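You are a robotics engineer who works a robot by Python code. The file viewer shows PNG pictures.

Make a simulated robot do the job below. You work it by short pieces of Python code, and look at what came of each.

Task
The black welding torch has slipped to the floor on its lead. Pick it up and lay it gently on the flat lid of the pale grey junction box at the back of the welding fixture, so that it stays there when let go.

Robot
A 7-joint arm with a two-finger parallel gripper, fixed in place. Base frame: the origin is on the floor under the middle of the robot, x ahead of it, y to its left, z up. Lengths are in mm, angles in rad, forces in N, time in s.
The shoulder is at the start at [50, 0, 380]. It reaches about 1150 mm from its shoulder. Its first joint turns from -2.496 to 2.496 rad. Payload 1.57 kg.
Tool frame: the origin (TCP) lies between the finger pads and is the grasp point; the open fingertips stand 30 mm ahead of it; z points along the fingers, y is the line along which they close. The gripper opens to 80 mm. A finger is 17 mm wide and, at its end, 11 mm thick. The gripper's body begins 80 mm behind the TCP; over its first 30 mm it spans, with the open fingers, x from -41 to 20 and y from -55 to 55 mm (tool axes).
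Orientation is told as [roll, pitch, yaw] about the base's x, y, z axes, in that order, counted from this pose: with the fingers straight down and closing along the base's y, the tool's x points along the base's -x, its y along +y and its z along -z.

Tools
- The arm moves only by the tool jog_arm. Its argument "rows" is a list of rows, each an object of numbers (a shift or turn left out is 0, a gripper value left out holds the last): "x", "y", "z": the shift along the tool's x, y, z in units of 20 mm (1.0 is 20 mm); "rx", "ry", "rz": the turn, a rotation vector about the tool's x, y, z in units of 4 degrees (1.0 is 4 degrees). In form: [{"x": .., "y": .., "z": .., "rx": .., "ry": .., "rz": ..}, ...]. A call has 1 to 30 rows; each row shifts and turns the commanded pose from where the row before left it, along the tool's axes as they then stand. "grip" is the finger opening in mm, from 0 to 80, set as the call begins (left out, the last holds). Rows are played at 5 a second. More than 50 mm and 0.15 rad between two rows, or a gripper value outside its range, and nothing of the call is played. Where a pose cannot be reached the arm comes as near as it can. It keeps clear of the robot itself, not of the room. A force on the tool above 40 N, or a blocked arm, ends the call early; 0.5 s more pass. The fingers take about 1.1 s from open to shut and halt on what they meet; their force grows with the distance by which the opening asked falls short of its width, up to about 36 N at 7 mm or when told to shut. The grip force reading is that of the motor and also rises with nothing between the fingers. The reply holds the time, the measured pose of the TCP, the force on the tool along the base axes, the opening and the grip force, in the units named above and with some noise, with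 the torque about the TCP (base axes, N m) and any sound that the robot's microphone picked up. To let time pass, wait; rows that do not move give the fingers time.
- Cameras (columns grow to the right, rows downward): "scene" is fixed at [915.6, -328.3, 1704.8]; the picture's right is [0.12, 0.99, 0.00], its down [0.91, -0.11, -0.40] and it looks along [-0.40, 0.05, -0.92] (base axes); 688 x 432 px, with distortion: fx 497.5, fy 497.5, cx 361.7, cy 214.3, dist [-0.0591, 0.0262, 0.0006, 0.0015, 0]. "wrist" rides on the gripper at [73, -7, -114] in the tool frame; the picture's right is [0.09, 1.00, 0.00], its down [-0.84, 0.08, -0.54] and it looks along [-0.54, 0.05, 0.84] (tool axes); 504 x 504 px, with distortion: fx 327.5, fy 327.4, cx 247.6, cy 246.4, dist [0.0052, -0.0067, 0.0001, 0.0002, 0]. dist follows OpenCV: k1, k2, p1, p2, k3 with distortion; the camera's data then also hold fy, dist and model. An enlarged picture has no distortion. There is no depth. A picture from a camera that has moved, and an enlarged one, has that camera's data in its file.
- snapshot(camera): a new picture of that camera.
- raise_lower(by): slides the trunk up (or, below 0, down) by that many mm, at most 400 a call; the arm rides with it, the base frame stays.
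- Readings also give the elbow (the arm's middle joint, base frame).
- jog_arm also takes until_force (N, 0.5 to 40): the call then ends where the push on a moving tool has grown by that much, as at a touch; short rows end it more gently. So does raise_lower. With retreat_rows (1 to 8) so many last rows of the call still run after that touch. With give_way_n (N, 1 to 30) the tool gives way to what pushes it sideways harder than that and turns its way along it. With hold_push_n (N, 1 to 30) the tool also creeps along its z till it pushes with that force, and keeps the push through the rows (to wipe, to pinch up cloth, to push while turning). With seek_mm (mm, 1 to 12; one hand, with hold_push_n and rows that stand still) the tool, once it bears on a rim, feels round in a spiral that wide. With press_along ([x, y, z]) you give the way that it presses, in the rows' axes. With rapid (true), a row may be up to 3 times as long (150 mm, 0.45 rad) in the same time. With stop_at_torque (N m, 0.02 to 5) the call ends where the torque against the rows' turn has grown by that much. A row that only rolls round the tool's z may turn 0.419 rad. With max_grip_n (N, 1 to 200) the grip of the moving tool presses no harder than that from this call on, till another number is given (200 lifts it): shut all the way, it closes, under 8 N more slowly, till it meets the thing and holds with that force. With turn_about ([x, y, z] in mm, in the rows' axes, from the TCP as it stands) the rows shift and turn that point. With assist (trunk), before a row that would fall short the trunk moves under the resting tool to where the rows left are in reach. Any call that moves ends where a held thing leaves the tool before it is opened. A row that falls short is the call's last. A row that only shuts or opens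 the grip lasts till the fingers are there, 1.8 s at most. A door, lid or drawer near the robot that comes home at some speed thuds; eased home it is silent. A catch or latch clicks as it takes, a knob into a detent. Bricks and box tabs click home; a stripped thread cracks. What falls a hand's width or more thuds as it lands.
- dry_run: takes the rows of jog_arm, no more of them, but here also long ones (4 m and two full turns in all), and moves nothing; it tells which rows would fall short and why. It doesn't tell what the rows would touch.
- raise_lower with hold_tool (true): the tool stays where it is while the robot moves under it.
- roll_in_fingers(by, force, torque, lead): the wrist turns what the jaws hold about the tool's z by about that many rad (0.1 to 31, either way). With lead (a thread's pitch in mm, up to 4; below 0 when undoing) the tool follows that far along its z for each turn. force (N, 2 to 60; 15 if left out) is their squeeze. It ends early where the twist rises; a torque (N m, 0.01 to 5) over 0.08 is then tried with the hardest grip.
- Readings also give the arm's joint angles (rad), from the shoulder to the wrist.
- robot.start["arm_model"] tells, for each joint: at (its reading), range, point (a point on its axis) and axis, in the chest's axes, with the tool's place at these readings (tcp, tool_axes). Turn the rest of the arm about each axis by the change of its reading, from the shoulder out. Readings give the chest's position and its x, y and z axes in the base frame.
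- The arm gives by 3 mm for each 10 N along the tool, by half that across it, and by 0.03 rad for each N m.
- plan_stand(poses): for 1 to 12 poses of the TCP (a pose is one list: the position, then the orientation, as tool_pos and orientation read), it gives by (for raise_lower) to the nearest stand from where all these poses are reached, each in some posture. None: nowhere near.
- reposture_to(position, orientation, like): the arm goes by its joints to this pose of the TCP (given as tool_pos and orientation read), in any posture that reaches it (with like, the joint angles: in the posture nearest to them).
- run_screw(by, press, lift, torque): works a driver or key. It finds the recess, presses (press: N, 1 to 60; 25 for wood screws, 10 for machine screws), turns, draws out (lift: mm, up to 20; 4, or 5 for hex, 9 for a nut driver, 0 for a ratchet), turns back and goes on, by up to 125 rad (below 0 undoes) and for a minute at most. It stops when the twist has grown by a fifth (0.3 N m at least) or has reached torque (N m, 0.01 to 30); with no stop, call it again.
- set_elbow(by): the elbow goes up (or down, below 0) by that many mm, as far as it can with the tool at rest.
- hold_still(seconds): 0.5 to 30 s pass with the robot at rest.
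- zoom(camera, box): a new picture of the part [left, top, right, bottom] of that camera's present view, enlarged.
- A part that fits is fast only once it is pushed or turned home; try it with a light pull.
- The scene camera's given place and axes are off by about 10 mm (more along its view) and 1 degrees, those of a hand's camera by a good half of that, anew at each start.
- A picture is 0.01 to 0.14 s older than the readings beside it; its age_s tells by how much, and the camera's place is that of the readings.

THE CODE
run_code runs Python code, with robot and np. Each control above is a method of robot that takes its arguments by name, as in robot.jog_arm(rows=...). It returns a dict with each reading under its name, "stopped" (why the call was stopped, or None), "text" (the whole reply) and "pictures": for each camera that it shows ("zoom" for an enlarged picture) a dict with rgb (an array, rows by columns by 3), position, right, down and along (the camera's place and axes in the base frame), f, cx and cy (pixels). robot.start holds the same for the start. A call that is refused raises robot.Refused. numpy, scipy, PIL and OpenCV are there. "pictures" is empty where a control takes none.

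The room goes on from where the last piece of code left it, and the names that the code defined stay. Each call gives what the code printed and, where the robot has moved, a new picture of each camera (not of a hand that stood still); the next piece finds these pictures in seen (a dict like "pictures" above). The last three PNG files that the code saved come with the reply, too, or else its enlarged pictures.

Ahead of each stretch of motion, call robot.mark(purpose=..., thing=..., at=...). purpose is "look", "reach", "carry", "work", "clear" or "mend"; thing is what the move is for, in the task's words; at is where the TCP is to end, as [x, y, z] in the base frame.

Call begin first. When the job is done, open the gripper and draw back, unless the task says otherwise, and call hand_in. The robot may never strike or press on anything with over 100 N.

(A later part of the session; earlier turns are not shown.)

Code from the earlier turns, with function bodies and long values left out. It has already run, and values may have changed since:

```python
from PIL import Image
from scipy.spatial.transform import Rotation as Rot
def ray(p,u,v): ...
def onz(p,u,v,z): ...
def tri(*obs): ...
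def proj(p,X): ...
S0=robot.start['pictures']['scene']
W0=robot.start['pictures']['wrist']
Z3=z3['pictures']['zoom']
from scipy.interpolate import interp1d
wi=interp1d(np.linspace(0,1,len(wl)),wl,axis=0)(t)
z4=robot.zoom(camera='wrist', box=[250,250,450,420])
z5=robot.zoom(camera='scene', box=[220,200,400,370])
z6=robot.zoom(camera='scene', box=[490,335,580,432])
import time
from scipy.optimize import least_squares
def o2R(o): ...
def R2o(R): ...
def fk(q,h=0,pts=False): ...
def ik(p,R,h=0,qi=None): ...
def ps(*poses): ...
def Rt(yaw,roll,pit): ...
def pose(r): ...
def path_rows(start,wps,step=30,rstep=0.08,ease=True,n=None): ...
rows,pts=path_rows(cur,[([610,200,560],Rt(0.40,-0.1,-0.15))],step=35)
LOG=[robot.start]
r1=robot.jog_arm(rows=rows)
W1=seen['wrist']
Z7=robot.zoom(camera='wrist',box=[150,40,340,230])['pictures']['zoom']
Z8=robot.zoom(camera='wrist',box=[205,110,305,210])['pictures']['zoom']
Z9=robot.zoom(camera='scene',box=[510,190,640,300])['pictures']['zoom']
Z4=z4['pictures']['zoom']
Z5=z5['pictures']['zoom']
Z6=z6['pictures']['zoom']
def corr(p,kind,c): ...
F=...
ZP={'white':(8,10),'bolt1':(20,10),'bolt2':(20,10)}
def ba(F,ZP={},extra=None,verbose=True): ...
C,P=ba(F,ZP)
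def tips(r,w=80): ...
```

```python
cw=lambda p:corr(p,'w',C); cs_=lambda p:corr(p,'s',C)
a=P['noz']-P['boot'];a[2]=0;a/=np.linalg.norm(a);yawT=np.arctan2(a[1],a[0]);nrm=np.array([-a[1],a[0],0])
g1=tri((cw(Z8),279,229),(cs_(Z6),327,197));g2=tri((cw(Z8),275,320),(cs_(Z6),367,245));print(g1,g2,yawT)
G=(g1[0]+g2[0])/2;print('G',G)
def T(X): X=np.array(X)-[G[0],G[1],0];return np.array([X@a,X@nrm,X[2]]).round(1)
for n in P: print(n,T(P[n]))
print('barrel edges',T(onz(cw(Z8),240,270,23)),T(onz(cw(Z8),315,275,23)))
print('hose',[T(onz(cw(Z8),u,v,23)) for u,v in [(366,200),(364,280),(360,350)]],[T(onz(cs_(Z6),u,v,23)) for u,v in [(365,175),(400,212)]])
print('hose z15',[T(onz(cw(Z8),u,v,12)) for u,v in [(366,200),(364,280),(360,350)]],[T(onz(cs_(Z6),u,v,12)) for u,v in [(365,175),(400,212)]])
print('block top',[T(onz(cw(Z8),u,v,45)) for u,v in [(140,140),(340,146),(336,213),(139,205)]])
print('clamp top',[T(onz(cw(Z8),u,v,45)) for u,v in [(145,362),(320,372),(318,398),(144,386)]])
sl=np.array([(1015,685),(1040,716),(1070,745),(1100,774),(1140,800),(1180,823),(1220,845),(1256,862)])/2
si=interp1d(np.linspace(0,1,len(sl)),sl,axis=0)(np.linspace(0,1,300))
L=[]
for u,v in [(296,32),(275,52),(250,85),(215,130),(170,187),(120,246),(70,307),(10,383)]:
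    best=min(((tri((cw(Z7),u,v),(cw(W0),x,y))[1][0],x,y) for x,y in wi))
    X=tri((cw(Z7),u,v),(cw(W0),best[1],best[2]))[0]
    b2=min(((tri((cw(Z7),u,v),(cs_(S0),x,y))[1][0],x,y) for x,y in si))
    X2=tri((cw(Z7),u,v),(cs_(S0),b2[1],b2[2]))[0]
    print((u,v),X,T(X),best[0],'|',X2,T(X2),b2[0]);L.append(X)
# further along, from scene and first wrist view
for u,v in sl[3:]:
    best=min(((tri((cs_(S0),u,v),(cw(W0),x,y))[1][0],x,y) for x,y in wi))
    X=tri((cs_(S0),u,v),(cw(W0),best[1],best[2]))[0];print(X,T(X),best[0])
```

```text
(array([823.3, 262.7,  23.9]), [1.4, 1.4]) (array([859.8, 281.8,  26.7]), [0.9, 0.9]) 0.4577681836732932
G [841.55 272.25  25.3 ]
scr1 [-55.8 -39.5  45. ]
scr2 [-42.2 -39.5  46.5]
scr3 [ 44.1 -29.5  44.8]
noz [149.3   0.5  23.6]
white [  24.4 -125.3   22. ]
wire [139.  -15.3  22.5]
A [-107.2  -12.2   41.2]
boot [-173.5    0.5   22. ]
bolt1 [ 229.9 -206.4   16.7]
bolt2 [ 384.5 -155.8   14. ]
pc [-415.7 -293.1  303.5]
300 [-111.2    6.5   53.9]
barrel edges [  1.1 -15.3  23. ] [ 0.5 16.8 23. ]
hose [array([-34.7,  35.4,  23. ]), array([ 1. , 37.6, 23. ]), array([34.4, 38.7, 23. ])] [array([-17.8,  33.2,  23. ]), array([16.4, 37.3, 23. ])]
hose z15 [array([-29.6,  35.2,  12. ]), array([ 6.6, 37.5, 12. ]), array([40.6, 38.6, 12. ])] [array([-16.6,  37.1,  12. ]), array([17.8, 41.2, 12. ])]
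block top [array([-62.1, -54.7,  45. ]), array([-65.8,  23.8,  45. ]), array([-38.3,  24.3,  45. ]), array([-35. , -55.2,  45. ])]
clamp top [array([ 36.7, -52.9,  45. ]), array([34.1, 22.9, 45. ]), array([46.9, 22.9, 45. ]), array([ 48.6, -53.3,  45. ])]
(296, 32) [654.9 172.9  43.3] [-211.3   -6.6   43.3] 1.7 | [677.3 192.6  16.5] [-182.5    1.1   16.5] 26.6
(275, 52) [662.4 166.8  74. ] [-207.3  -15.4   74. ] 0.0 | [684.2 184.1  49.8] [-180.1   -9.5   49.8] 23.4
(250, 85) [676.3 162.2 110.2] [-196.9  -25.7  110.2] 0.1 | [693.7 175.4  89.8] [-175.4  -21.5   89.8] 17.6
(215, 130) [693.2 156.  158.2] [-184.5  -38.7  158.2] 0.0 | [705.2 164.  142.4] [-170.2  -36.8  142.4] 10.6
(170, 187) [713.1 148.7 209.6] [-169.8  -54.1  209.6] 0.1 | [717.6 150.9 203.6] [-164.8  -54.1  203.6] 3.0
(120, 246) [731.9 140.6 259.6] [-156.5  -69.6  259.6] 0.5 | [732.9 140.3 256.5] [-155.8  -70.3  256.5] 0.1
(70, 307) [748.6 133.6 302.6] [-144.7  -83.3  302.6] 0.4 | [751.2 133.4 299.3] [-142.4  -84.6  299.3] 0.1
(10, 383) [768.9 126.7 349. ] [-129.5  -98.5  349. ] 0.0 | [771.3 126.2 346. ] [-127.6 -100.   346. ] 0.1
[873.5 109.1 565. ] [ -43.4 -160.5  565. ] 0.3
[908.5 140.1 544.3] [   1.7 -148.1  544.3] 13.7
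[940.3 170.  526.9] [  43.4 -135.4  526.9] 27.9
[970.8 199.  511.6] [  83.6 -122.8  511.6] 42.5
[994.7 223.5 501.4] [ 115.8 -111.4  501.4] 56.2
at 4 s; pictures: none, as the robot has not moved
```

```python
RG=Rt(yawT,-0.08,-0.45);zt=RG[:,2]
B=np.array([G[0],G[1],23.])-7*a
TG=B-16*zt;PRE=TG-85*zt
print(TG,PRE,ps(list(TG)+list(R2o(RG))))
robot.mark(purpose='reach',thing='black welding torch',at=TG.round().tolist())
r2=robot.raise_lower(by=-100);LOG.append(r2);print(r2['text'])
rows,pts=path_rows(pose(r2),[(PRE,RG)],step=35)
rows2,_=path_rows((PRE,RG),[(TG,RG)],step=15)
print(len(rows),robot.dry_run(rows=rows+rows2)['text'])
```

```text
[828.51896835 267.11346331  37.36107533] [792.65032771 256.26052286 113.65428801] 0.0
time: 5.6
tool_pos: [608.6, 200.6, 464.1]
orientation: [-0.103, -0.149, 0.415]
contact_force: [-0.8, 0.9, -0.6]
moment: [-0.02, 0.04, 0.03]
gripper_width: 80.2
gripper_force: 0.1
joint angles: [-0.07, 0.155, -0.236, 0.281, 0.337, 0.449, -0.129]
elbow: [335.0, 151.3, 781.1]
trunk travel left (down, up): [0.0, 210.0]
chest position: [0.4, 0.8, 361.9]
chest axes: [[1.0, 0.0, -0.0018], [0.0, 1.0, -0.002], [0.0018, 0.002, 1.0]]
14 every row is in reach
at 6 s; pictures: scene, wrist
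```

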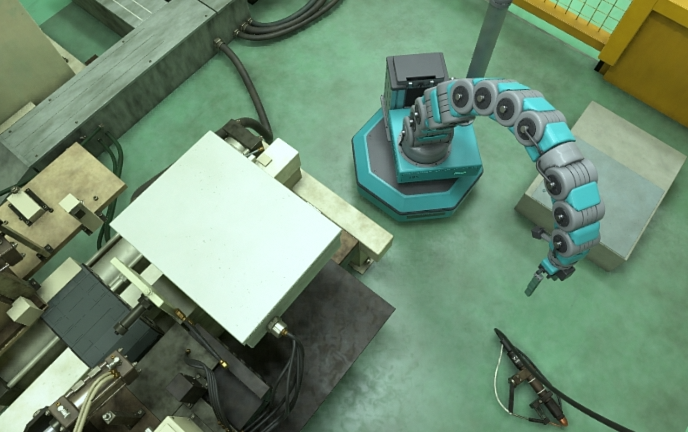

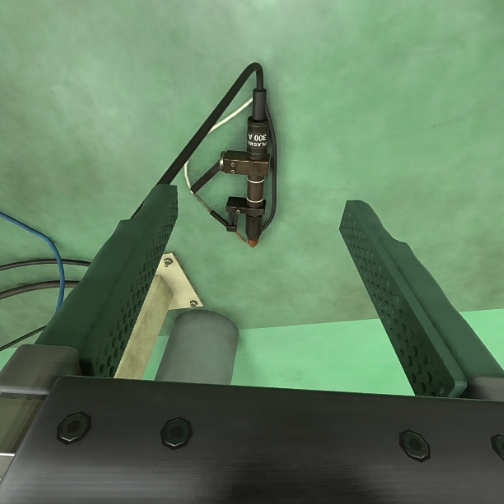

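```python
W2=seen['wrist']
r3=robot.jog_arm(rows=rows,grip=44);LOG.append(r3);print(r3['text'])
W3=robot.snapshot(camera='wrist')['pictures']['wrist']
Image.fromarray(W3['rgb']).resize((1008,1008),Image.LANCZOS).save('w3.png')
print(T(r3['tool_pos']),T(PRE))
for n in P: print(n,(2*proj(cw(W3),P[n])).round())
print('B',2*proj(cw(W3),B))
```

```text
time: 9.6
tool_pos: [793.8, 258.9, 113.0]
orientation: [-0.089, -0.448, 0.496]
contact_force: [-1.1, -0.3, -0.3]
moment: [0.01, -0.02, -0.02]
gripper_width: 44.0
gripper_force: 0.0
joint angles: [0.007, 0.426, -0.272, 0.218, 0.079, 0.168, 0.017]
elbow: [512.0, 153.4, 496.4]
joints allow a turn about the tool's z of: [3.491, -3.142]
trunk travel left (down, up): [0.0, 210.0]
chest position: [0.8, 0.8, 361.8]
chest axes: [[1.0, 0.0, -0.0031], [0.0, 1.0, -0.0021], [0.0031, 0.0021, 1.0]]
[-48.7   9.1 113. ] [-50.9   7.3 113.7]
scr1 [348. 217.]
scr2 [353. 265.]
scr3 [405. 449.]
noz [477. 537.]
white [162. 333.]
wire [449. 521.]
A [464. -13.]
boot [ 607. -653.]
bolt1 [156. 538.]
bolt2 [283. 627.]
pc [1191.  664.]
300 [561.   8.]
B [498.80777782 320.73191604]
at 10 s; pictures: scene, wrist, w3.png
```

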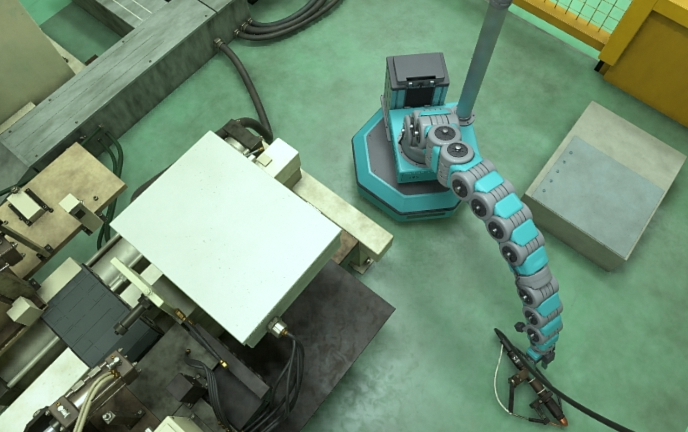

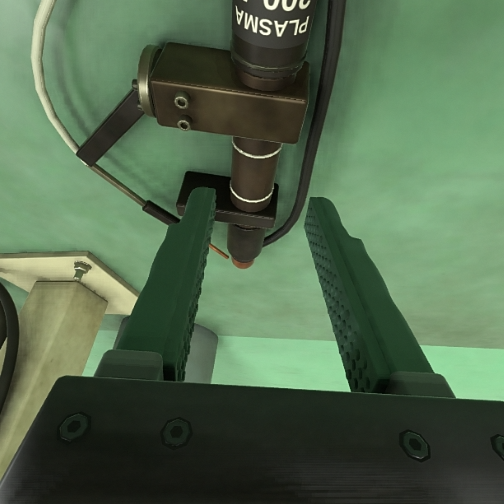

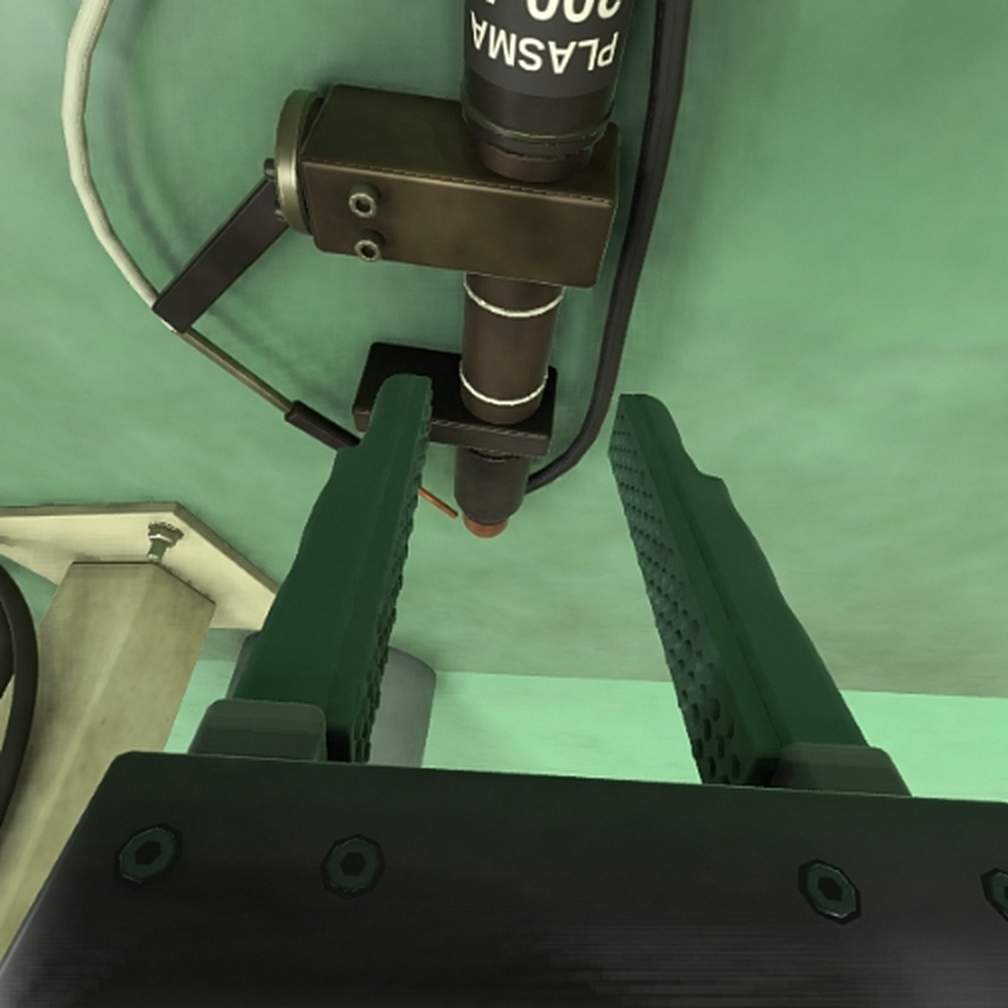

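```python
F['scr1'].append(('w',W3,363/2-.25,203/2-.25));F['scr2'].append(('w',W3,367/2-.25,250/2-.25))
F['wire'].append(('w',W3,457/2-.25,515/2-.25));F['white'].append(('w',W3,173/2,326/2))
F['bolt1'].append(('w',W3,163/2,531/2))
F['blkc']=[('w',Z8,334,213),('w',W3,597/2,285/2)]
F['blkd']=[('w',Z8,141,204),('w',W3,318/2,250/2)]
def extra(c):
    # the jaws' inner faces are symmetric about the tool's y=0
    out=[]
    for r,W,pl,pr in ((r3,W3,(431/2,378/2),(618/2,396/2)),(r1,W1,(177.5,186),(346,201))):
        p,R=pose(r);Wc=corr(W,'w',c);ys=[]
        for uv in (pl,pr):
            o,d=ray(Wc,*uv);o=R.T@(o-p);d=R.T@d;X=o+d*(30-o[2])/d[2];ys.append(X)
        out+=[(ys[0][1]+ys[1][1])/2/0.5,(ys[0][0]-ys[1][0])/1.0,((ys[0][0]+ys[1][0])/2-8)/1.5]
    return out
C,P=ba(F,ZP,extra);print(np.round(extra(C),1))
for z in (20,23,26):
    print(z,'barrel edges',[T(onz(cw(W3),u/2,v/2,z)) for u,v in [(463,290),(563,298),(459,372),(548,378)]],'hose',[T(onz(cw(W3),u/2,v/2,z)) for u,v in [(617,280),(641,282),(600,360),(620,362)]])
print({n:T(P[n]) for n in P})
print('hose in Z8',[T(onz(cw(Z8),u,v,23)) for u,v in [(366,200),(364,280),(360,350)]],T(onz(cw(Z8),240,270,23)),T(onz(cw(Z8),315,275,23)))
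```

```text
cost 13.1902389565595 c [ 1.0200e-02  8.2000e-03 -5.9000e-03  3.6944e+00 -9.2110e-01  9.3870e-01
  4.0000e-04 -4.8000e-03  3.6000e-03 -4.3827e+00  2.3470e+00  4.2295e+00]
scr1 [809.5 213.5  40.7] [[-0.6, 0.1], [0.4, -0.2], [-0.0, 0.0]]
scr2 [821.8 219.5  41.3] [[-1.3, 0.4], [0.5, -0.5], [0.0, 0.1]]
scr3 [894.7 266.8  40.5] [[-0.7, -0.0], [0.4, 0.5]]
noz [976.  340.7  18.5] [[1.7, -0.1], [-0.5, -0.6]]
white [919.3 173.2  17.7] [[-0.3, 1.3], [1.0, -0.2], [1.4, 1.3], [-0.2, -0.2]]
wire [973.8 322.6  16.4] [[0.4, 0.0], [0.6, -0.2], [-0.3, -0.0]]
A [751.3 215.2  37.8] [[-1.1, -0.3], [0.2, 0.3]]
boot [685.7 197.3  19.3] [[0.4, -3.0], [1.2, 0.0], [-5.6, 2.0]]
bolt1 [1140.8  191.9    8.4] [[-0.9, -1.3], [0.1, 0.4], [0.0, 0.3]]
bolt2 [1250.3  303.9   13.8] [[0.4, -1.5], [-0.7, 1.1]]
pc [ 598.8 -173.7  301.3] [[1.2, 0.3], [-0.4, -0.2]]
300 [737.  229.4  57.2] [[0.3, -0.5], [-0.1, 1.3]]
blkc [799.9 279.7  33.9] [[2.1, -0.7], [-0.2, 0.1]]
blkd [838.6 208.8  32.1] [[-2.1, -1.3], [0.2, 0.1]]
[ 3.2  0.7 -0.2 -1.8  0.7  0. ]
20 barrel edges [array([-12.9, -14.5,  20. ]), array([-15.5,  17.7,  20. ]), array([ 26.3, -14.6,  20. ]), array([22.6, 18.5, 20. ])] hose [array([-25.5,  32.7,  20. ]), array([-26.,  40.,  20.]), array([ 9.6, 35. , 20. ]), array([ 9.2, 42.1, 20. ])]
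23 barrel edges [array([-15.6, -14.2,  23. ]), array([-18.2,  17.4,  23. ]), array([ 22.9, -14.3,  23. ]), array([19.3, 18.2, 23. ])] hose [array([-27.9,  32.2,  23. ]), array([-28.4,  39.4,  23. ]), array([ 6.5, 34.5, 23. ]), array([ 6.1, 41.4, 23. ])]
26 barrel edges [array([-18.3, -13.8,  26. ]), array([-20.8,  17.2,  26. ]), array([ 19.5, -13.9,  26. ]), array([16. , 17.9, 26. ])] hose [array([-30.4,  31.7,  26. ]), array([-30.9,  38.7,  26. ]), array([ 3.4, 33.9, 26. ]), array([ 3. , 40.7, 26. ])]
{'scr1': array([-54.7, -38.5,  40.7]), 'scr2': array([-41. , -38.6,  41.3]), 'scr3': array([ 45.3, -28.4,  40.5]), 'noz': array([150.9,   2. ,  18.5]), 'white': array([  25.9, -123.2,   17.7]), 'wire': array([140.9, -13.3,  16.4]), 'A': array([-106.2,  -11.3,   37.8]), 'boot': array([-172.9,    1.6,   19.3]), 'bolt1': array([ 232.9, -204.4,    8.4]), 'bolt2': array([ 380.6, -152.2,   13.8]), 'pc': array([-414.9, -292.7,  301.3]), '300': array([-112.8,    7.8,   57.2]), 'blkc': array([-34.1,  25.1,  33.9]), 'blkd': array([-30.7, -55.7,  32.1])}
hose in Z8 [array([-35.4,  36.6,  23. ]), array([-0. , 38.9, 23. ]), array([33.1, 40. , 23. ])] [  0.  -13.8  23. ] [-0.5 18.1 23. ]
at 10 s; pictures: none, as the robot has not moved
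```

```python
B=np.array([G[0],G[1],19.5])-6*a+1.3*nrm
TG=B-19*zt;print(TG)
robot.mark(purpose='reach',thing='black welding torch',at=TG.round().tolist())
rows,_=path_rows(pose(r3),[(TG,RG)],step=15,ease=False)
r4=robot.jog_arm(rows=rows,grip=40,until_force=8);LOG.append(r4);print(r4['text'])
print(T(r4['tool_pos']),T(TG))
W4=robot.snapshot(camera='wrist')['pictures']['wrist']
Image.fromarray(W4['rgb']).resize((1008,1008),Image.LANCZOS).save('w4.png')
Z=robot.zoom(camera='scene',box=[485,320,595,430])['pictures']['zoom'];Image.fromarray(Z['rgb']).save('z4.png')
```

```text
[827.57552607 268.33851893  36.55377695]
time: 13.5
tool_pos: [827.5, 269.1, 37.8]
orientation: [-0.089, -0.443, 0.497]
contact_force: [0.2, -0.1, 0.4]
moment: [0.0, 0.01, -0.02]
gripper_width: 40.1
gripper_force: 0.1
joint angles: [-0.04, 0.525, -0.211, 0.127, -0.133, 0.202, 0.073]
elbow: [536.5, 148.5, 405.7]
joints allow a turn about the tool's z of: [3.316, -3.142]
trunk travel left (down, up): [0.0, 210.0]
chest position: [0.9, 0.8, 361.9]
chest axes: [[1.0, 0.0, -0.0033], [0.0, 1.0, -0.0021], [0.0033, 0.0021, 1.0]]
[-14.    3.4  37.8] [-14.3   2.7  36.6]
at 13 s; pictures: scene, wrist, w4.png, z4.png
```

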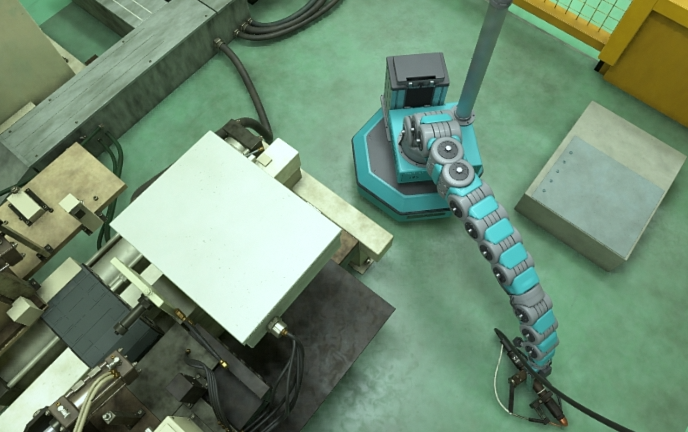

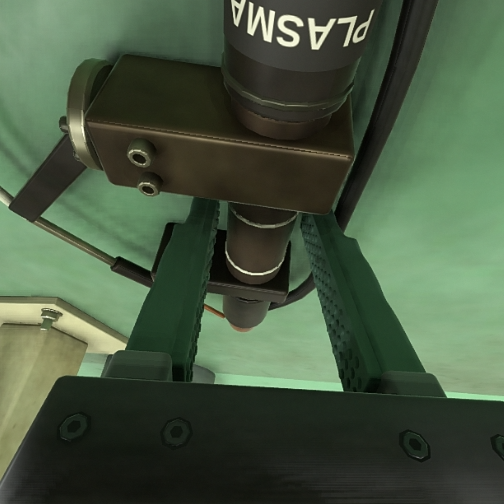

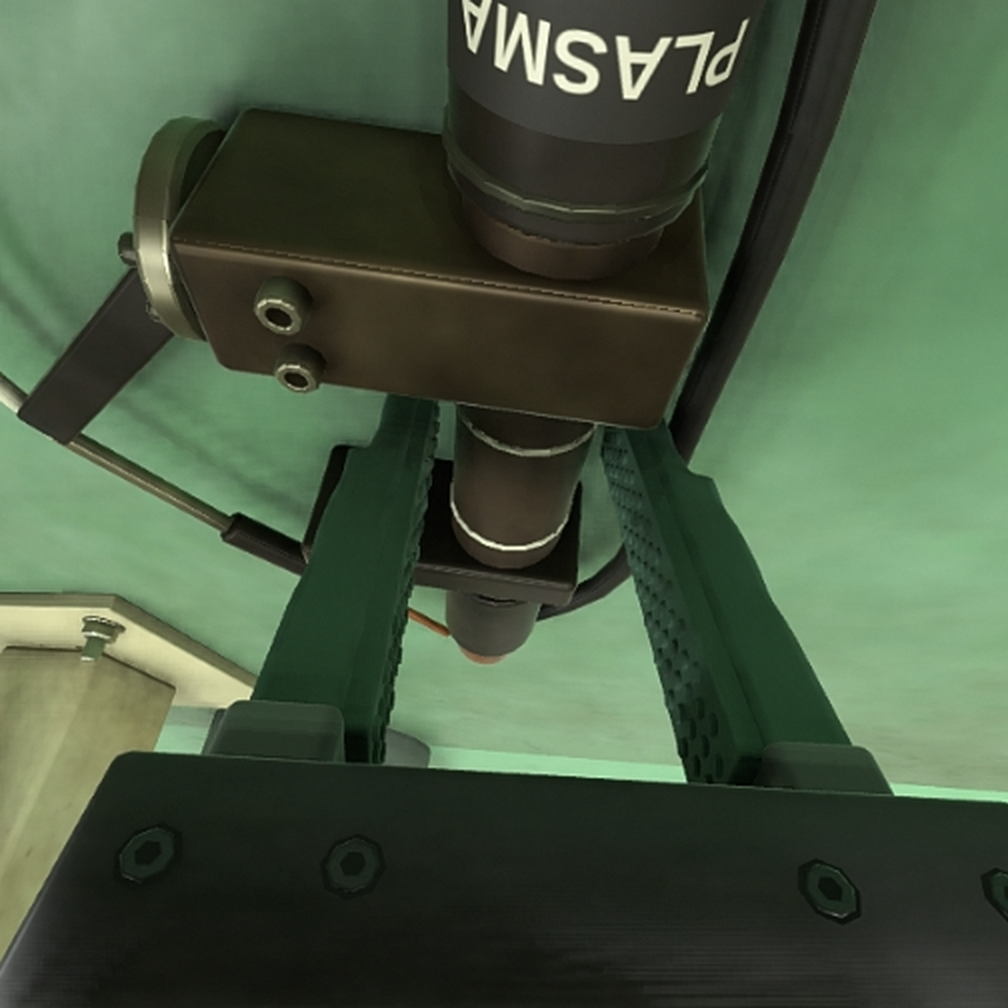

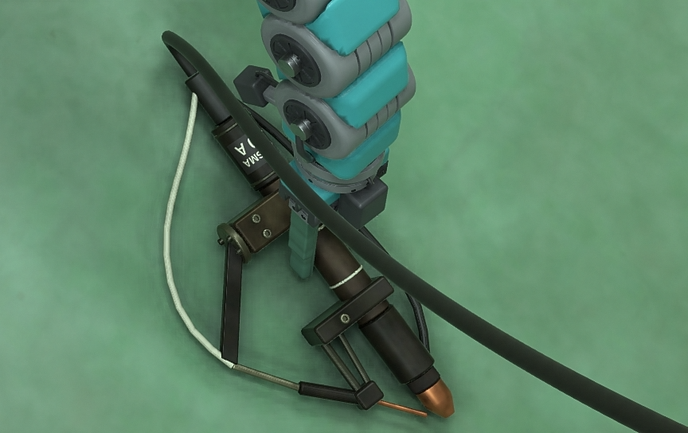

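```python
r5=robot.jog_arm(rows=[{'z':0.05},{},{},{}],grip=0);LOG.append(r5);print(r5['text'])
cur=pose(r5)
for lift in ([-20,-8,100],[-40,-15,120]):
    rows,_=path_rows(cur,[(cur[0]+lift,RG)],step=20)
    print(robot.dry_run(rows=rows)['text'])
```

```text
time: 15.0
tool_pos: [827.6, 267.7, 35.2]
orientation: [-0.081, -0.448, 0.494]
contact_force: [0.9, -0.4, -3.9]
mean force: [-0.61, 0.18, -0.18]
moment: [0.12, 0.11, 0.04]
gripper_width: 31.6
gripper_force: 35.8
joint angles: [-0.031, 0.527, -0.213, 0.126, -0.12, 0.201, 0.065]
elbow: [539.8, 146.7, 404.5]
joints allow a turn about the tool's z of: [3.316, -3.142]
trunk travel left (down, up): [0.0, 210.0]
chest position: [1.2, 2.3, 364.2]
chest axes: [[1.0, 0.0, -0.0042], [0.0, 1.0, -0.0023], [0.0042, 0.0023, 1.0]]
every row is in reach
every row is in reach
at 15 s; pictures: scene, wrist
```

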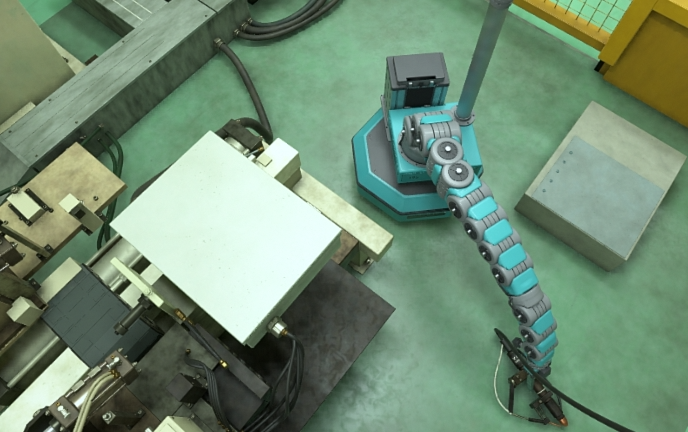

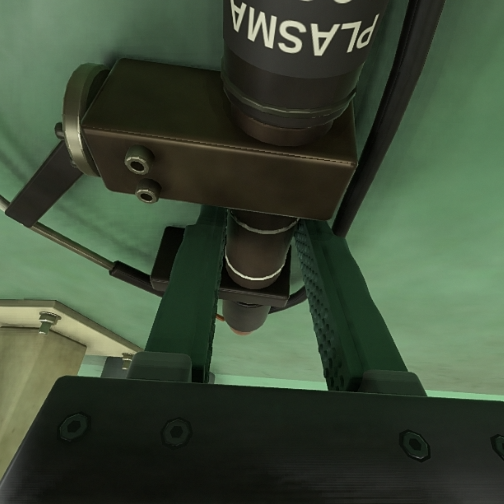

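```python
W5=seen['wrist'];GRASP=pose(r5)
robot.mark(purpose='carry',thing='black welding torch',at=[828,268,245])
r6=robot.raise_lower(by=210);LOG.append(r6);print(r6['text'])
Z=robot.zoom(camera='scene',box=[470,300,688,432])['pictures']['zoom']
```

```text
time: 18.1
tool_pos: [828.6, 267.7, 230.5]
orientation: [-0.095, -0.453, 0.499]
contact_force: [-1.0, -0.2, -0.8]
moment: [-0.03, 0.04, -0.02]
gripper_width: 0.2
gripper_force: 28.1
joint angles: [-0.003, 0.52, -0.237, 0.127, -0.134, 0.206, 0.091]
elbow: [538.5, 147.2, 589.8]
trunk travel left (down, up): [-183.0, 27.0]
chest position: [1.7, 0.9, 545.1]
chest axes: [[1.0, 0.0, -0.0033], [0.0, 1.0, -0.0021], [0.0033, 0.0021, 1.0]]
heard: thud
stopped: the held thing left the tool; the commanded pose is now the measured one
at 19 s; pictures: scene, wrist, 114_zoom.png
```

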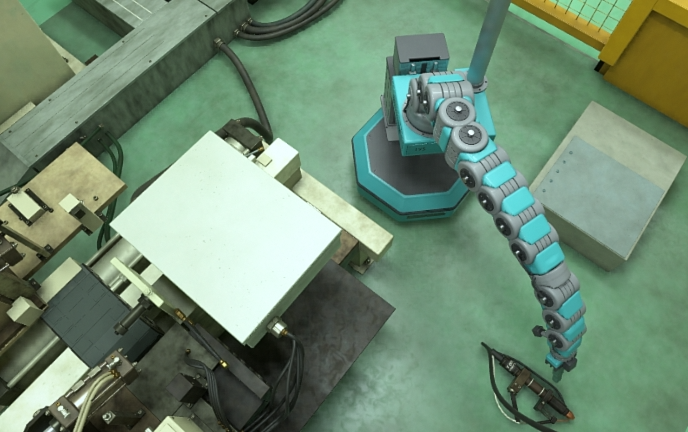

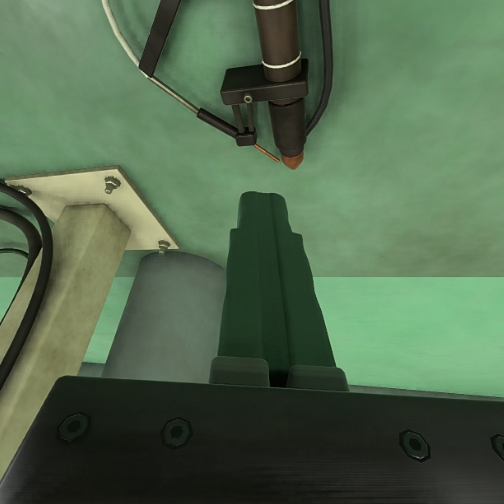

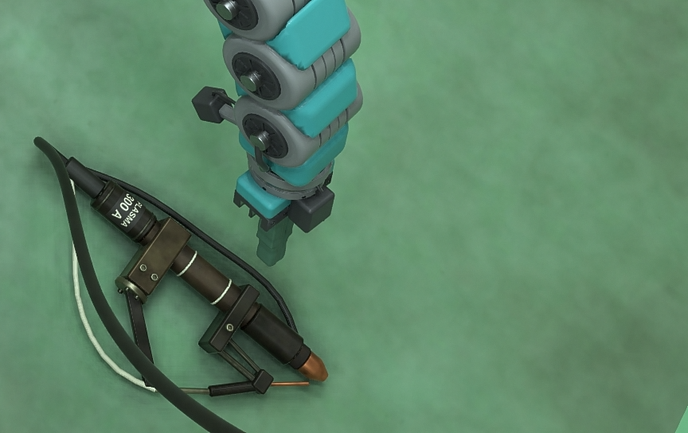

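```python
W6=seen['wrist'];S6=seen['scene']
Za=robot.zoom(camera='scene',box=[475,335,590,432])['pictures']['zoom']
Zb=robot.zoom(camera='wrist',box=[90,0,350,200])['pictures']['zoom']
Zc=robot.zoom(camera='wrist',box=[0,150,260,410])['pictures']['zoom']
```

```text
at 21 s; pictures: 116_zoom.png, 117_zoom.png, 118_zoom.png
```

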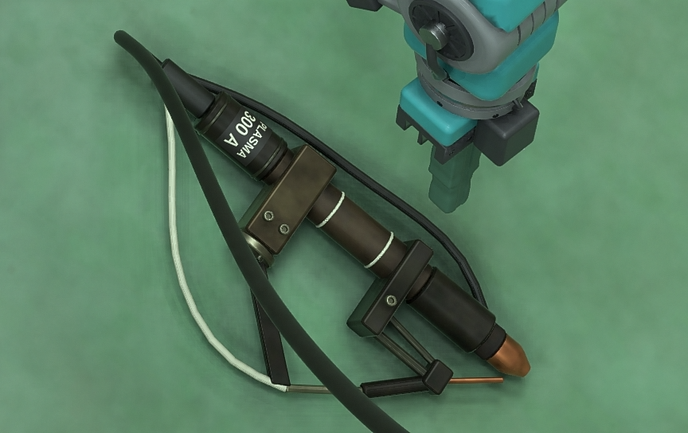

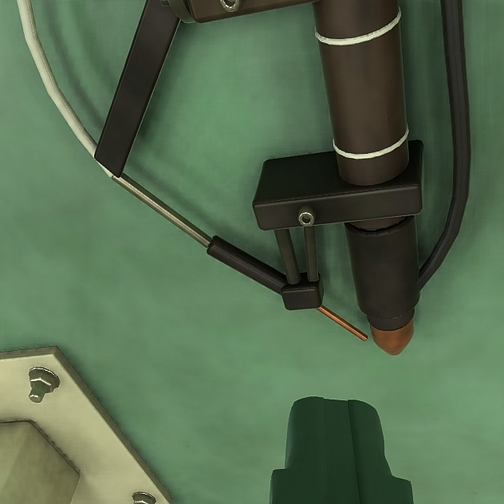

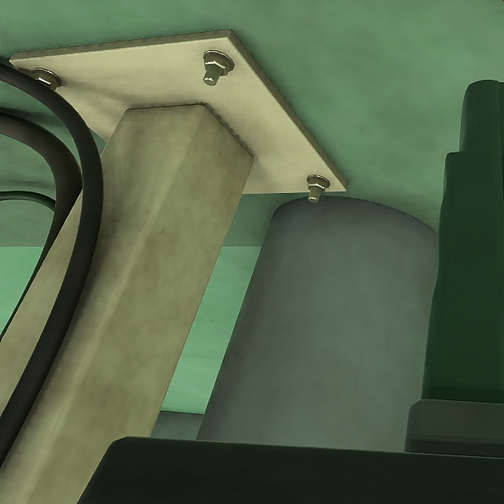

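```python
M={n:T(P[n])-[0,1.7,0] for n in P}   # torch model in its own frame (a,n,z)
obs=[('s',Za,'scr1',269,215),('s',Za,'scr2',285,229),('s',Za,'scr3',391,300),('s',Za,'white',287,389),('s',Za,'wire',502,380),('s',Za,'noz',527,372),('s',Za,'boot',167,66),
('w',Zb,'scr2',229,2),('w',Zb,'scr3',306,218),('w',Zb,'white',115,178),('w',Zb,'wire',367,339)]
def fit(obs,x0,full=False):
    def Xw(x,m):
        R=Rot.from_euler('ZYX',[x[2],x[4],x[5]] if full else [x[2],0,0]).as_matrix()
        return R@(m-[0,0,19.5])+[x[0],x[1],x[3] if full else 19.5]
    def f(x): return np.concatenate([(proj(corr(p,k,C),Xw(x,M[n]))-[u,v])*(0.5 if k=='s' else 1) for k,p,n,u,v in obs])
    s=least_squares(f,x0,loss='soft_l1');print(s.x.round(3),s.fun.round(1));return s.x
x=fit(obs,[840,250,0.7]);xf=fit(obs,[840,250,0.7,19.5,0,0],True)
ims=[]
for i in range(3):
    s=robot.zoom(camera='scene',box=[440,300,650,432]);ims.append(s['pictures']['zoom']['rgb']);time.sleep(0.3)
Image.fromarray(np.vstack(ims)).save('lead.png')
```

```text
[8.45661e+02 2.68948e+02 7.32000e-01] [ 0.5  0.7  0.4  0.1  0.9  0.3  0.7  0.   1.2 -1.   0.7 -0.7 -2.5  2.3
  0.2 -1.2  0.2  4.  -2.6 -1.  -0.1  1.4]
[ 8.45830e+02  2.68979e+02  7.31000e-01  1.89770e+01  9.00000e-03
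 -0.00000e+00] [ 0.7  0.8  0.5  0.3  0.8  0.5  0.6  0.1  0.7 -0.8  0.2 -0.5 -2.2  2.3
  0.4 -0.3  0.3  3.5 -2.3 -1.7 -0.1 -0.5]
at 21 s; pictures: lead.png
```

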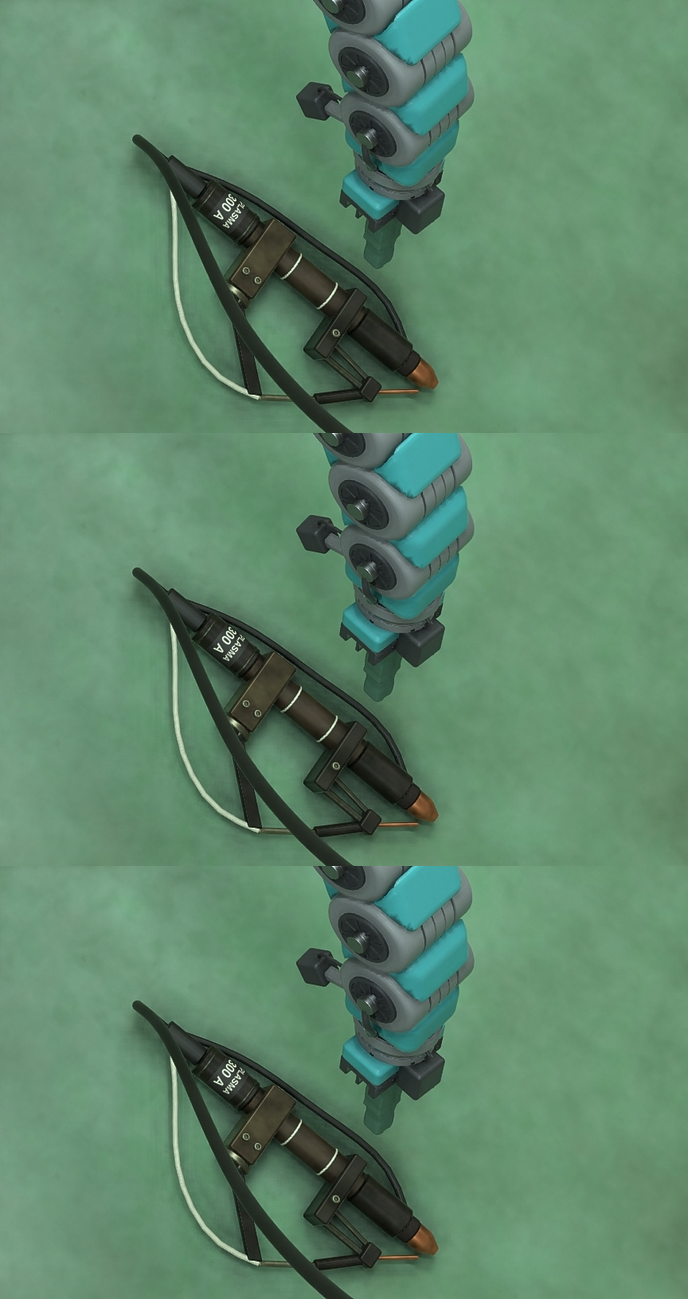

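```python
G0,a0,n0=G.copy(),a.copy(),nrm.copy()
for nm,o in {'RL':[(W4,172,240),(W3,303,163),(Z8,280,280)],'RR':[(W4,706,315),(W3,612,200),(Z8,680,292)],'FR':[(W4,660,428),(W3,597,285),(Z8,670,426)],'FL':[(W4,222,368),(W3,318,250),(Z8,280,408)],'RLb':[(W4,245,110),(W3,335,86),(Z8,300,200)]}.items():
    X,e=tri(*[(cw(p),u/2,v/2) for p,u,v in o]);print(nm,T(X)-[0,1.7,0],e)
print('label',[T(onz(cw(W3),u/2,v/2,21)) for u,v in [(463,60),(620,75)]])
yawT=0.732;G=np.array([845.7,269,19.5]);a=np.array([np.cos(yawT),np.sin(yawT),0]);nrm=np.array([-a[1],a[0],0])
Bk=G-49*a-38*nrm
print(Bk)
for roll in (0,0.05,0.1,0.15):
    out=[]
    for pit in (0,-.2,-.3,-.4,-.5,-.6,-.7):
        R=Rt(yawT-np.pi/2,0,pit);R=Rot.from_rotvec(-roll*nrm).as_matrix()@R
        out.append((pit,ps(list(Bk-13*R[:,2])+list(R2o(R)))))
    print(roll,out)
for roll in (0,-.1,.1):
    print('barrel',roll,[(pit,ps(list(G-10*a-14*Rt(yawT,roll,pit)[:,2])+list(R2o(Rt(yawT,roll,pit))))) for pit in (-.1,-.2,-.25,-.3,-.35,-.4,-.5)])
```

```text
RL [-58.2 -57.1  33. ] [1.0, 0.3, 0.7]
RR [-60.2  21.9  32.7] [1.0, 0.3, 1.3]
FR [-33.3  23.   33.1] [0.8, 0.7, 0.2]
FL [-31.1 -57.3  32.9] [0.8, 0.2, 0.8]
RLb [-60.3 -57.3  -0.5] [0.2, 0.6, 0.5]
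label [array([-81.7, -16.8,  21. ]), array([-83.4,  19.6,  21. ])]
[834.64950916 207.9845376   19.5       ]
0 [(0, None), (-0.2, None), (-0.3, None), (-0.4, None), (-0.5, None), (-0.6, None), (-0.7, None)]
0.05 [(0, None), (-0.2, None), (-0.3, None), (-0.4, None), (-0.5, None), (-0.6, None), (-0.7, None)]
0.1 [(0, None), (-0.2, None), (-0.3, None), (-0.4, None), (-0.5, None), (-0.6, None), (-0.7, None)]
0.15 [(0, None), (-0.2, None), (-0.3, None), (-0.4, None), (-0.5, -100.0), (-0.6, None), (-0.7, None)]
barrel 0 [(-0.1, None), (-0.2, None), (-0.25, None), (-0.3, None), (-0.35, None), (-0.4, -100.0), (-0.5, -100.0)]
barrel -0.1 [(-0.1, None), (-0.2, None), (-0.25, None), (-0.3, None), (-0.35, -100.0), (-0.4, -100.0), (-0.5, -100.0)]
barrel 0.1 [(-0.1, None), (-0.2, None), (-0.25, None), (-0.3, None), (-0.35, None), (-0.4, None), (-0.5, -100.0)]
at 21 s; pictures: scene, wrist
```

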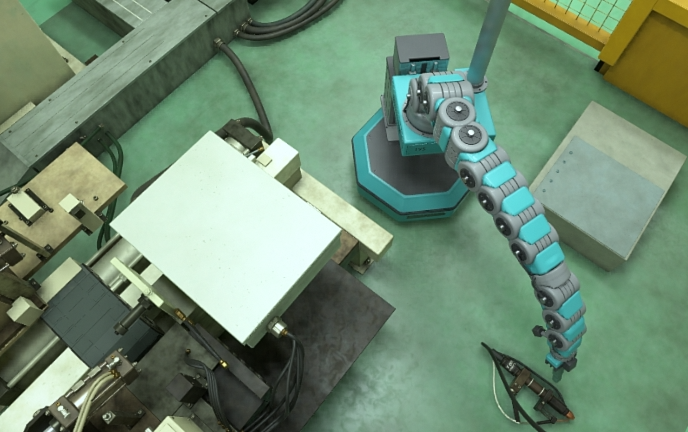

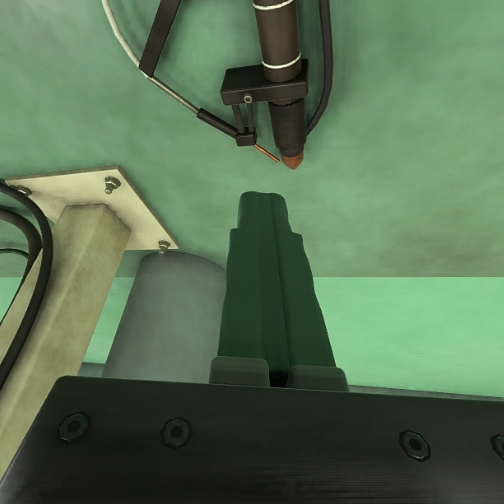

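```python
G[2]=18
RG=Rt(yawT,-0.02,-0.44);zt=RG[:,2]
B=G-11*a
TG=B-15.5*zt;PRE=TG-48*zt;print(TG,PRE,ps(list(TG)+list(R2o(RG))))
robot.mark(purpose='mend',thing='black welding torch',at=TG.round().tolist())
rows,_=path_rows(pose(r6),[(PRE+[0,0,183],RG)],step=20,rstep=0.07)
print(len(rows),robot.dry_run(rows=rows)['text'])
r7=robot.jog_arm(rows=rows,grip=44);LOG.append(r7);print(r7['text'])
r8=robot.raise_lower(by=r7['trunk travel left (down, up)'][0]);LOG.append(r8);print(r8['text'])
W8=robot.snapshot(camera='wrist')['pictures']['wrist']
Image.fromarray(W8['rgb']).resize((1008,1008),Image.LANCZOS).save('w8.png')
```

```text
[832.4194529  257.44412272  32.02084614] [816.63111887 244.42549417  75.44024065] -100.0
7 every row is in reach
time: 22.8
tool_pos: [816.1, 242.7, 255.2]
orientation: [-0.017, -0.438, 0.738]
contact_force: [0.1, -0.2, -0.1]
moment: [-0.04, 0.0, -0.04]
gripper_width: 43.6
gripper_force: 0.0
joint angles: [0.316, 0.534, -0.38, 0.082, 0.119, 0.265, -0.358]
elbow: [542.6, 72.4, 596.7]
joints allow a turn about the tool's z of: [3.84, -2.618]
trunk travel left (down, up): [-183.0, 27.0]
chest position: [1.9, 1.3, 546.2]
chest axes: [[1.0, 0.0, -0.0033], [-0.0001, 1.0, -0.0015], [0.0033, 0.0015, 1.0]]
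time: 25.6
tool_pos: [817.5, 243.1, 73.8]
orientation: [-0.017, -0.44, 0.738]
contact_force: [0.3, -0.1, 0.5]
moment: [0.01, -0.01, 0.0]
gripper_width: 43.6
gripper_force: 0.1
joint angles: [0.311, 0.536, -0.377, 0.082, 0.117, 0.262, -0.36]
elbow: [541.5, 74.3, 416.2]
trunk travel left (down, up): [0.0, 210.0]
chest position: [1.1, 1.1, 367.3]
chest axes: [[1.0, 0.0, -0.0033], [0.0, 1.0, -0.0015], [0.0033, 0.0015, 1.0]]
at 26 s; pictures: scene, wrist, w8.png
```

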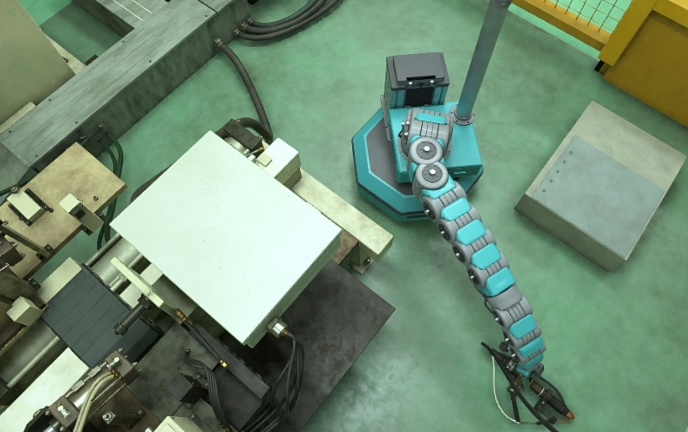

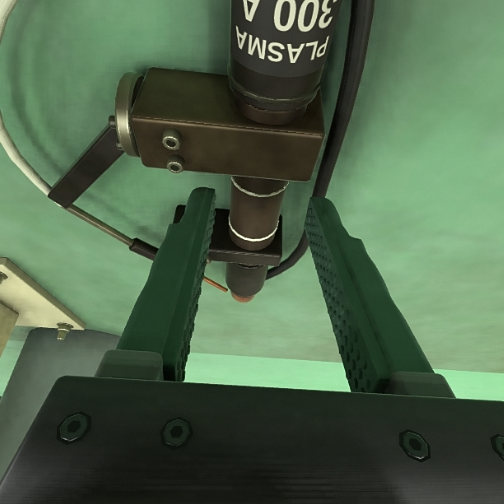

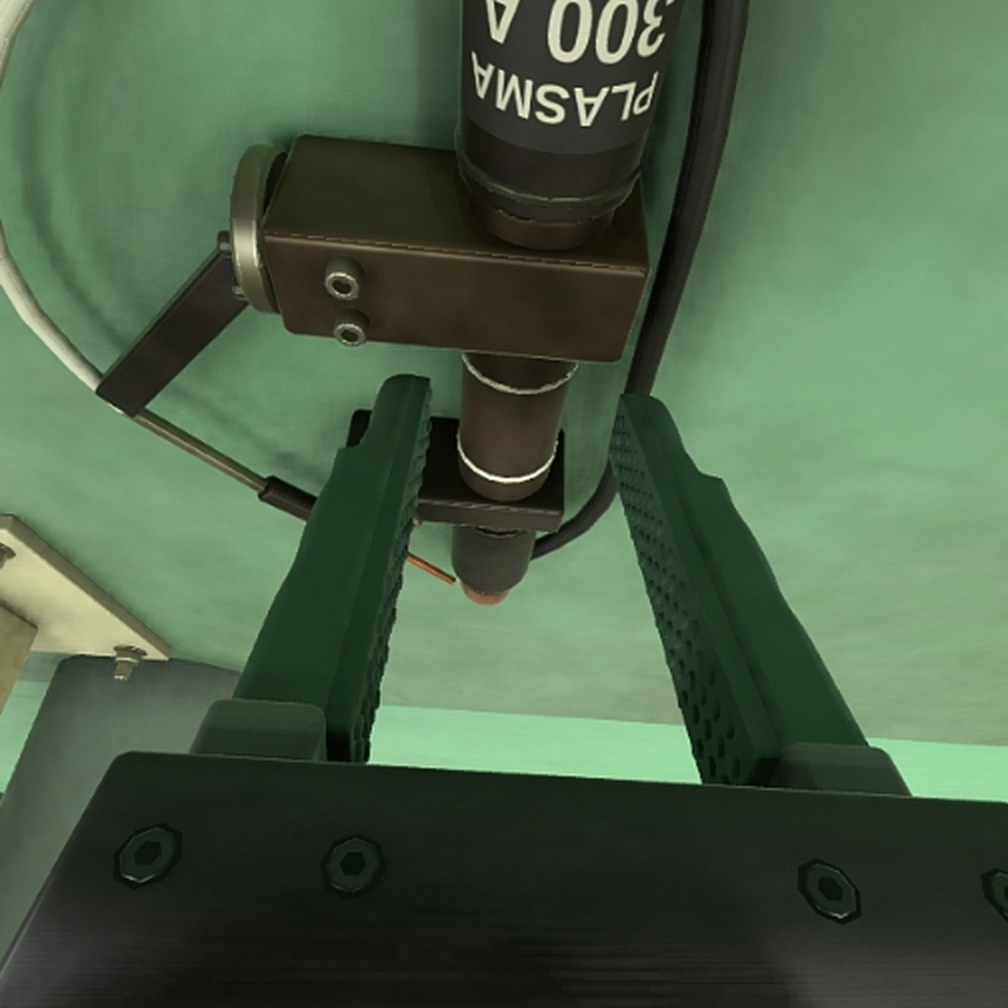

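```python
print('block',[T(onz(cw(W8),u/2,v/2,33)) for u,v in [(262,234),(646,268),(622,361),(287,331)]])
print('barrel',[T(onz(cw(W8),u/2,v/2,18)) for u,v in [(462,360),(577,366),(458,440),(559,446)]])
print('hose',[T(onz(cw(W8),u/2,v/2,18)) for u,v in [(626,385),(652,388)]])
print('scr',[T(onz(cw(W8),u/2,v/2,41)) for u,v in [(342,284),(349,334)]],M['scr1'],M['scr2'])
print(T(r8['tool_pos']),T(PRE),T(TG))
```

```text
block [array([-61.1, -56.8,  33. ]), array([-62.3,  21.8,  33. ]), array([-35.1,  23.4,  33. ]), array([-34.3, -56.9,  33. ])]
barrel [array([-14.2, -15.8,  18. ]), array([-16.2,  16.1,  18. ]), array([ 23.3, -15.9,  18. ]), array([21.5, 17.1, 18. ])]
hose [array([-10.4,  31.3,  18. ]), array([-10.2,  38.8,  18. ])]
scr [array([-57.3, -39.6,  41. ]), array([-43.5, -39.8,  41. ])] [-54.7 -40.2  40.7] [-41.  -40.3  41.3]
[-38.3  -0.4  73.8] [-38.    1.1  75.4] [-17.6   0.3  32. ]
at 26 s; pictures: none, as the robot has not moved
```

```python
B=G-14*a-0.3*nrm
TG=B-15.5*zt
robot.mark(purpose='mend',thing='black welding torch',at=TG.round().tolist())
rowsA,_=path_rows(pose(r8),[(TG-4*zt,RG)],step=12,ease=False)
rowsB,_=path_rows((TG-4*zt,RG),[(TG+4*zt,RG)],step=1.4,ease=False)
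print(robot.dry_run(rows=rowsA+rowsB)['text'])
r9=robot.jog_arm(rows=rowsA+rowsB,grip=39,until_force=4);LOG.append(r9);print(r9['text'])
print(T(r9['tool_pos']),T(TG))
```

```text
every row is in reach
time: 27.4
tool_pos: [824.1, 249.3, 51.8]
orientation: [-0.018, -0.437, 0.741]
contact_force: [-0.5, -0.8, 1.3]
moment: [0.0, -0.01, 0.02]
gripper_width: 39.0
gripper_force: 0.1
joint angles: [0.251, 0.564, -0.339, 0.059, 0.061, 0.272, -0.361]
elbow: [543.4, 81.6, 388.2]
joints allow a turn about the tool's z of: [3.84, -2.618]
trunk travel left (down, up): [-2.0, 208.0]
chest position: [1.1, 1.1, 367.3]
chest axes: [[1.0, 0.0001, -0.0034], [-0.0001, 1.0, -0.0016], [0.0034, 0.0016, 1.0]]
stopped in row 3: the force on the tool changed by as much as was asked; the commanded pose now lies on the row's line, as far along as the tool got
[-29.2  -0.2  51.8] [-20.6  -0.   32. ]
at 27 s; pictures: scene, wrist
```

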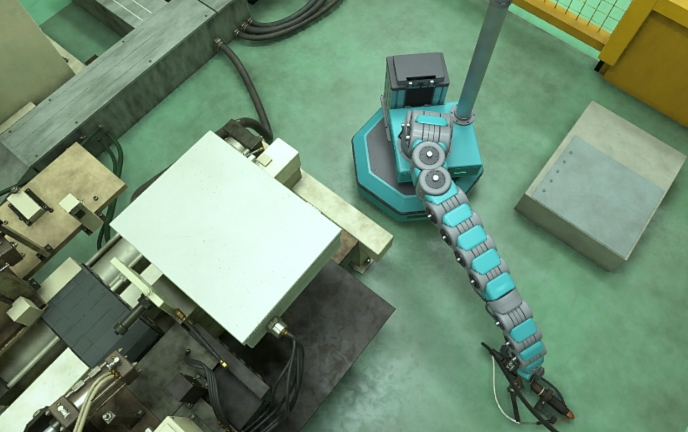

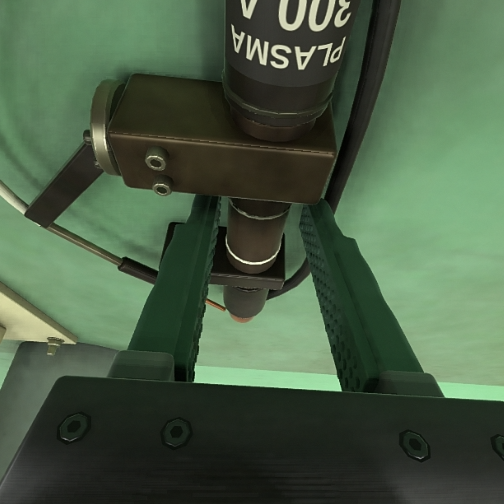

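```python
W9=seen['wrist']
Zd=robot.zoom(camera='wrist',box=[180,150,380,320])['pictures']['zoom']
print('block',[T(onz(cw(W9),u,v,33)) for u,v in [(110,134),(335,156),(319,203),(127,186)]])
print('hose',[T(onz(cw(W9),u,v,18)) for u,v in [(329,195),(342,197)]])
p,R=pose(r9)
for s in(-1,1):
    print([T(p+R@[x,s*y,30]) for x in(-8.5,8.5) for y in (19.5,30.5)])
```

```text
block [array([-60.3, -56.1,  33. ]), array([-60.5,  22.5,  33. ]), array([-34.8,  23.6,  33. ]), array([-34.1, -56.3,  33. ])]
hose [array([-23.9,  32.2,  18. ]), array([-23.3,  38.6,  18. ])]
[array([ -8.8, -20.1,  28.5]), array([ -8.8, -31.1,  28.7]), array([-24.2, -20.2,  21.3]), array([-24.2, -31.2,  21.5])]
[array([-8.9, 18.9, 27.9]), array([-8.9, 29.9, 27.7]), array([-24.3,  18.8,  20.7]), array([-24.3,  29.8,  20.5])]
at 27 s; pictures: 181_zoom.png
```

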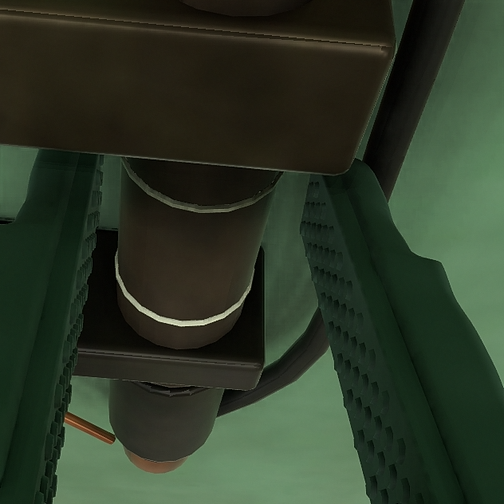

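```python
B=G-12*a-0.2*nrm
TG=B-15.5*zt
rowsA,_=path_rows(pose(r9),[(TG-4*zt,RG)],step=5,ease=False)
rowsB,_=path_rows((TG-4*zt,RG),[(TG+4*zt,RG)],step=1.4,ease=False)
r10=robot.jog_arm(rows=rowsA+rowsB,grip=35.9,until_force=5);LOG.append(r10);print(r10['text'])
print(T(r10['tool_pos']),T(TG))
```

```text
time: 29.5
tool_pos: [830.4, 256.6, 32.4]
orientation: [-0.028, -0.439, 0.743]
contact_force: [0.9, -1.3, 1.0]
moment: [-0.03, -0.03, 0.0]
gripper_width: 36.0
gripper_force: 0.6
joint angles: [0.152, 0.572, -0.278, 0.056, 0.068, 0.265, -0.394]
elbow: [551.8, 96.5, 368.9]
joints allow a turn about the tool's z of: [3.84, -2.618]
trunk travel left (down, up): [2.0, 212.0]
chest position: [0.6, 0.8, 362.6]
chest axes: [[1.0, 0.0, -0.0033], [0.0, 1.0, -0.0017], [0.0033, 0.0017, 1.0]]
stopped in row 8: the force on the tool changed by as much as was asked; the commanded pose now lies on the row's line, as far along as the tool got
[-19.7   1.   32.4] [-18.6   0.1  32. ]
at 30 s; pictures: scene, wrist
```

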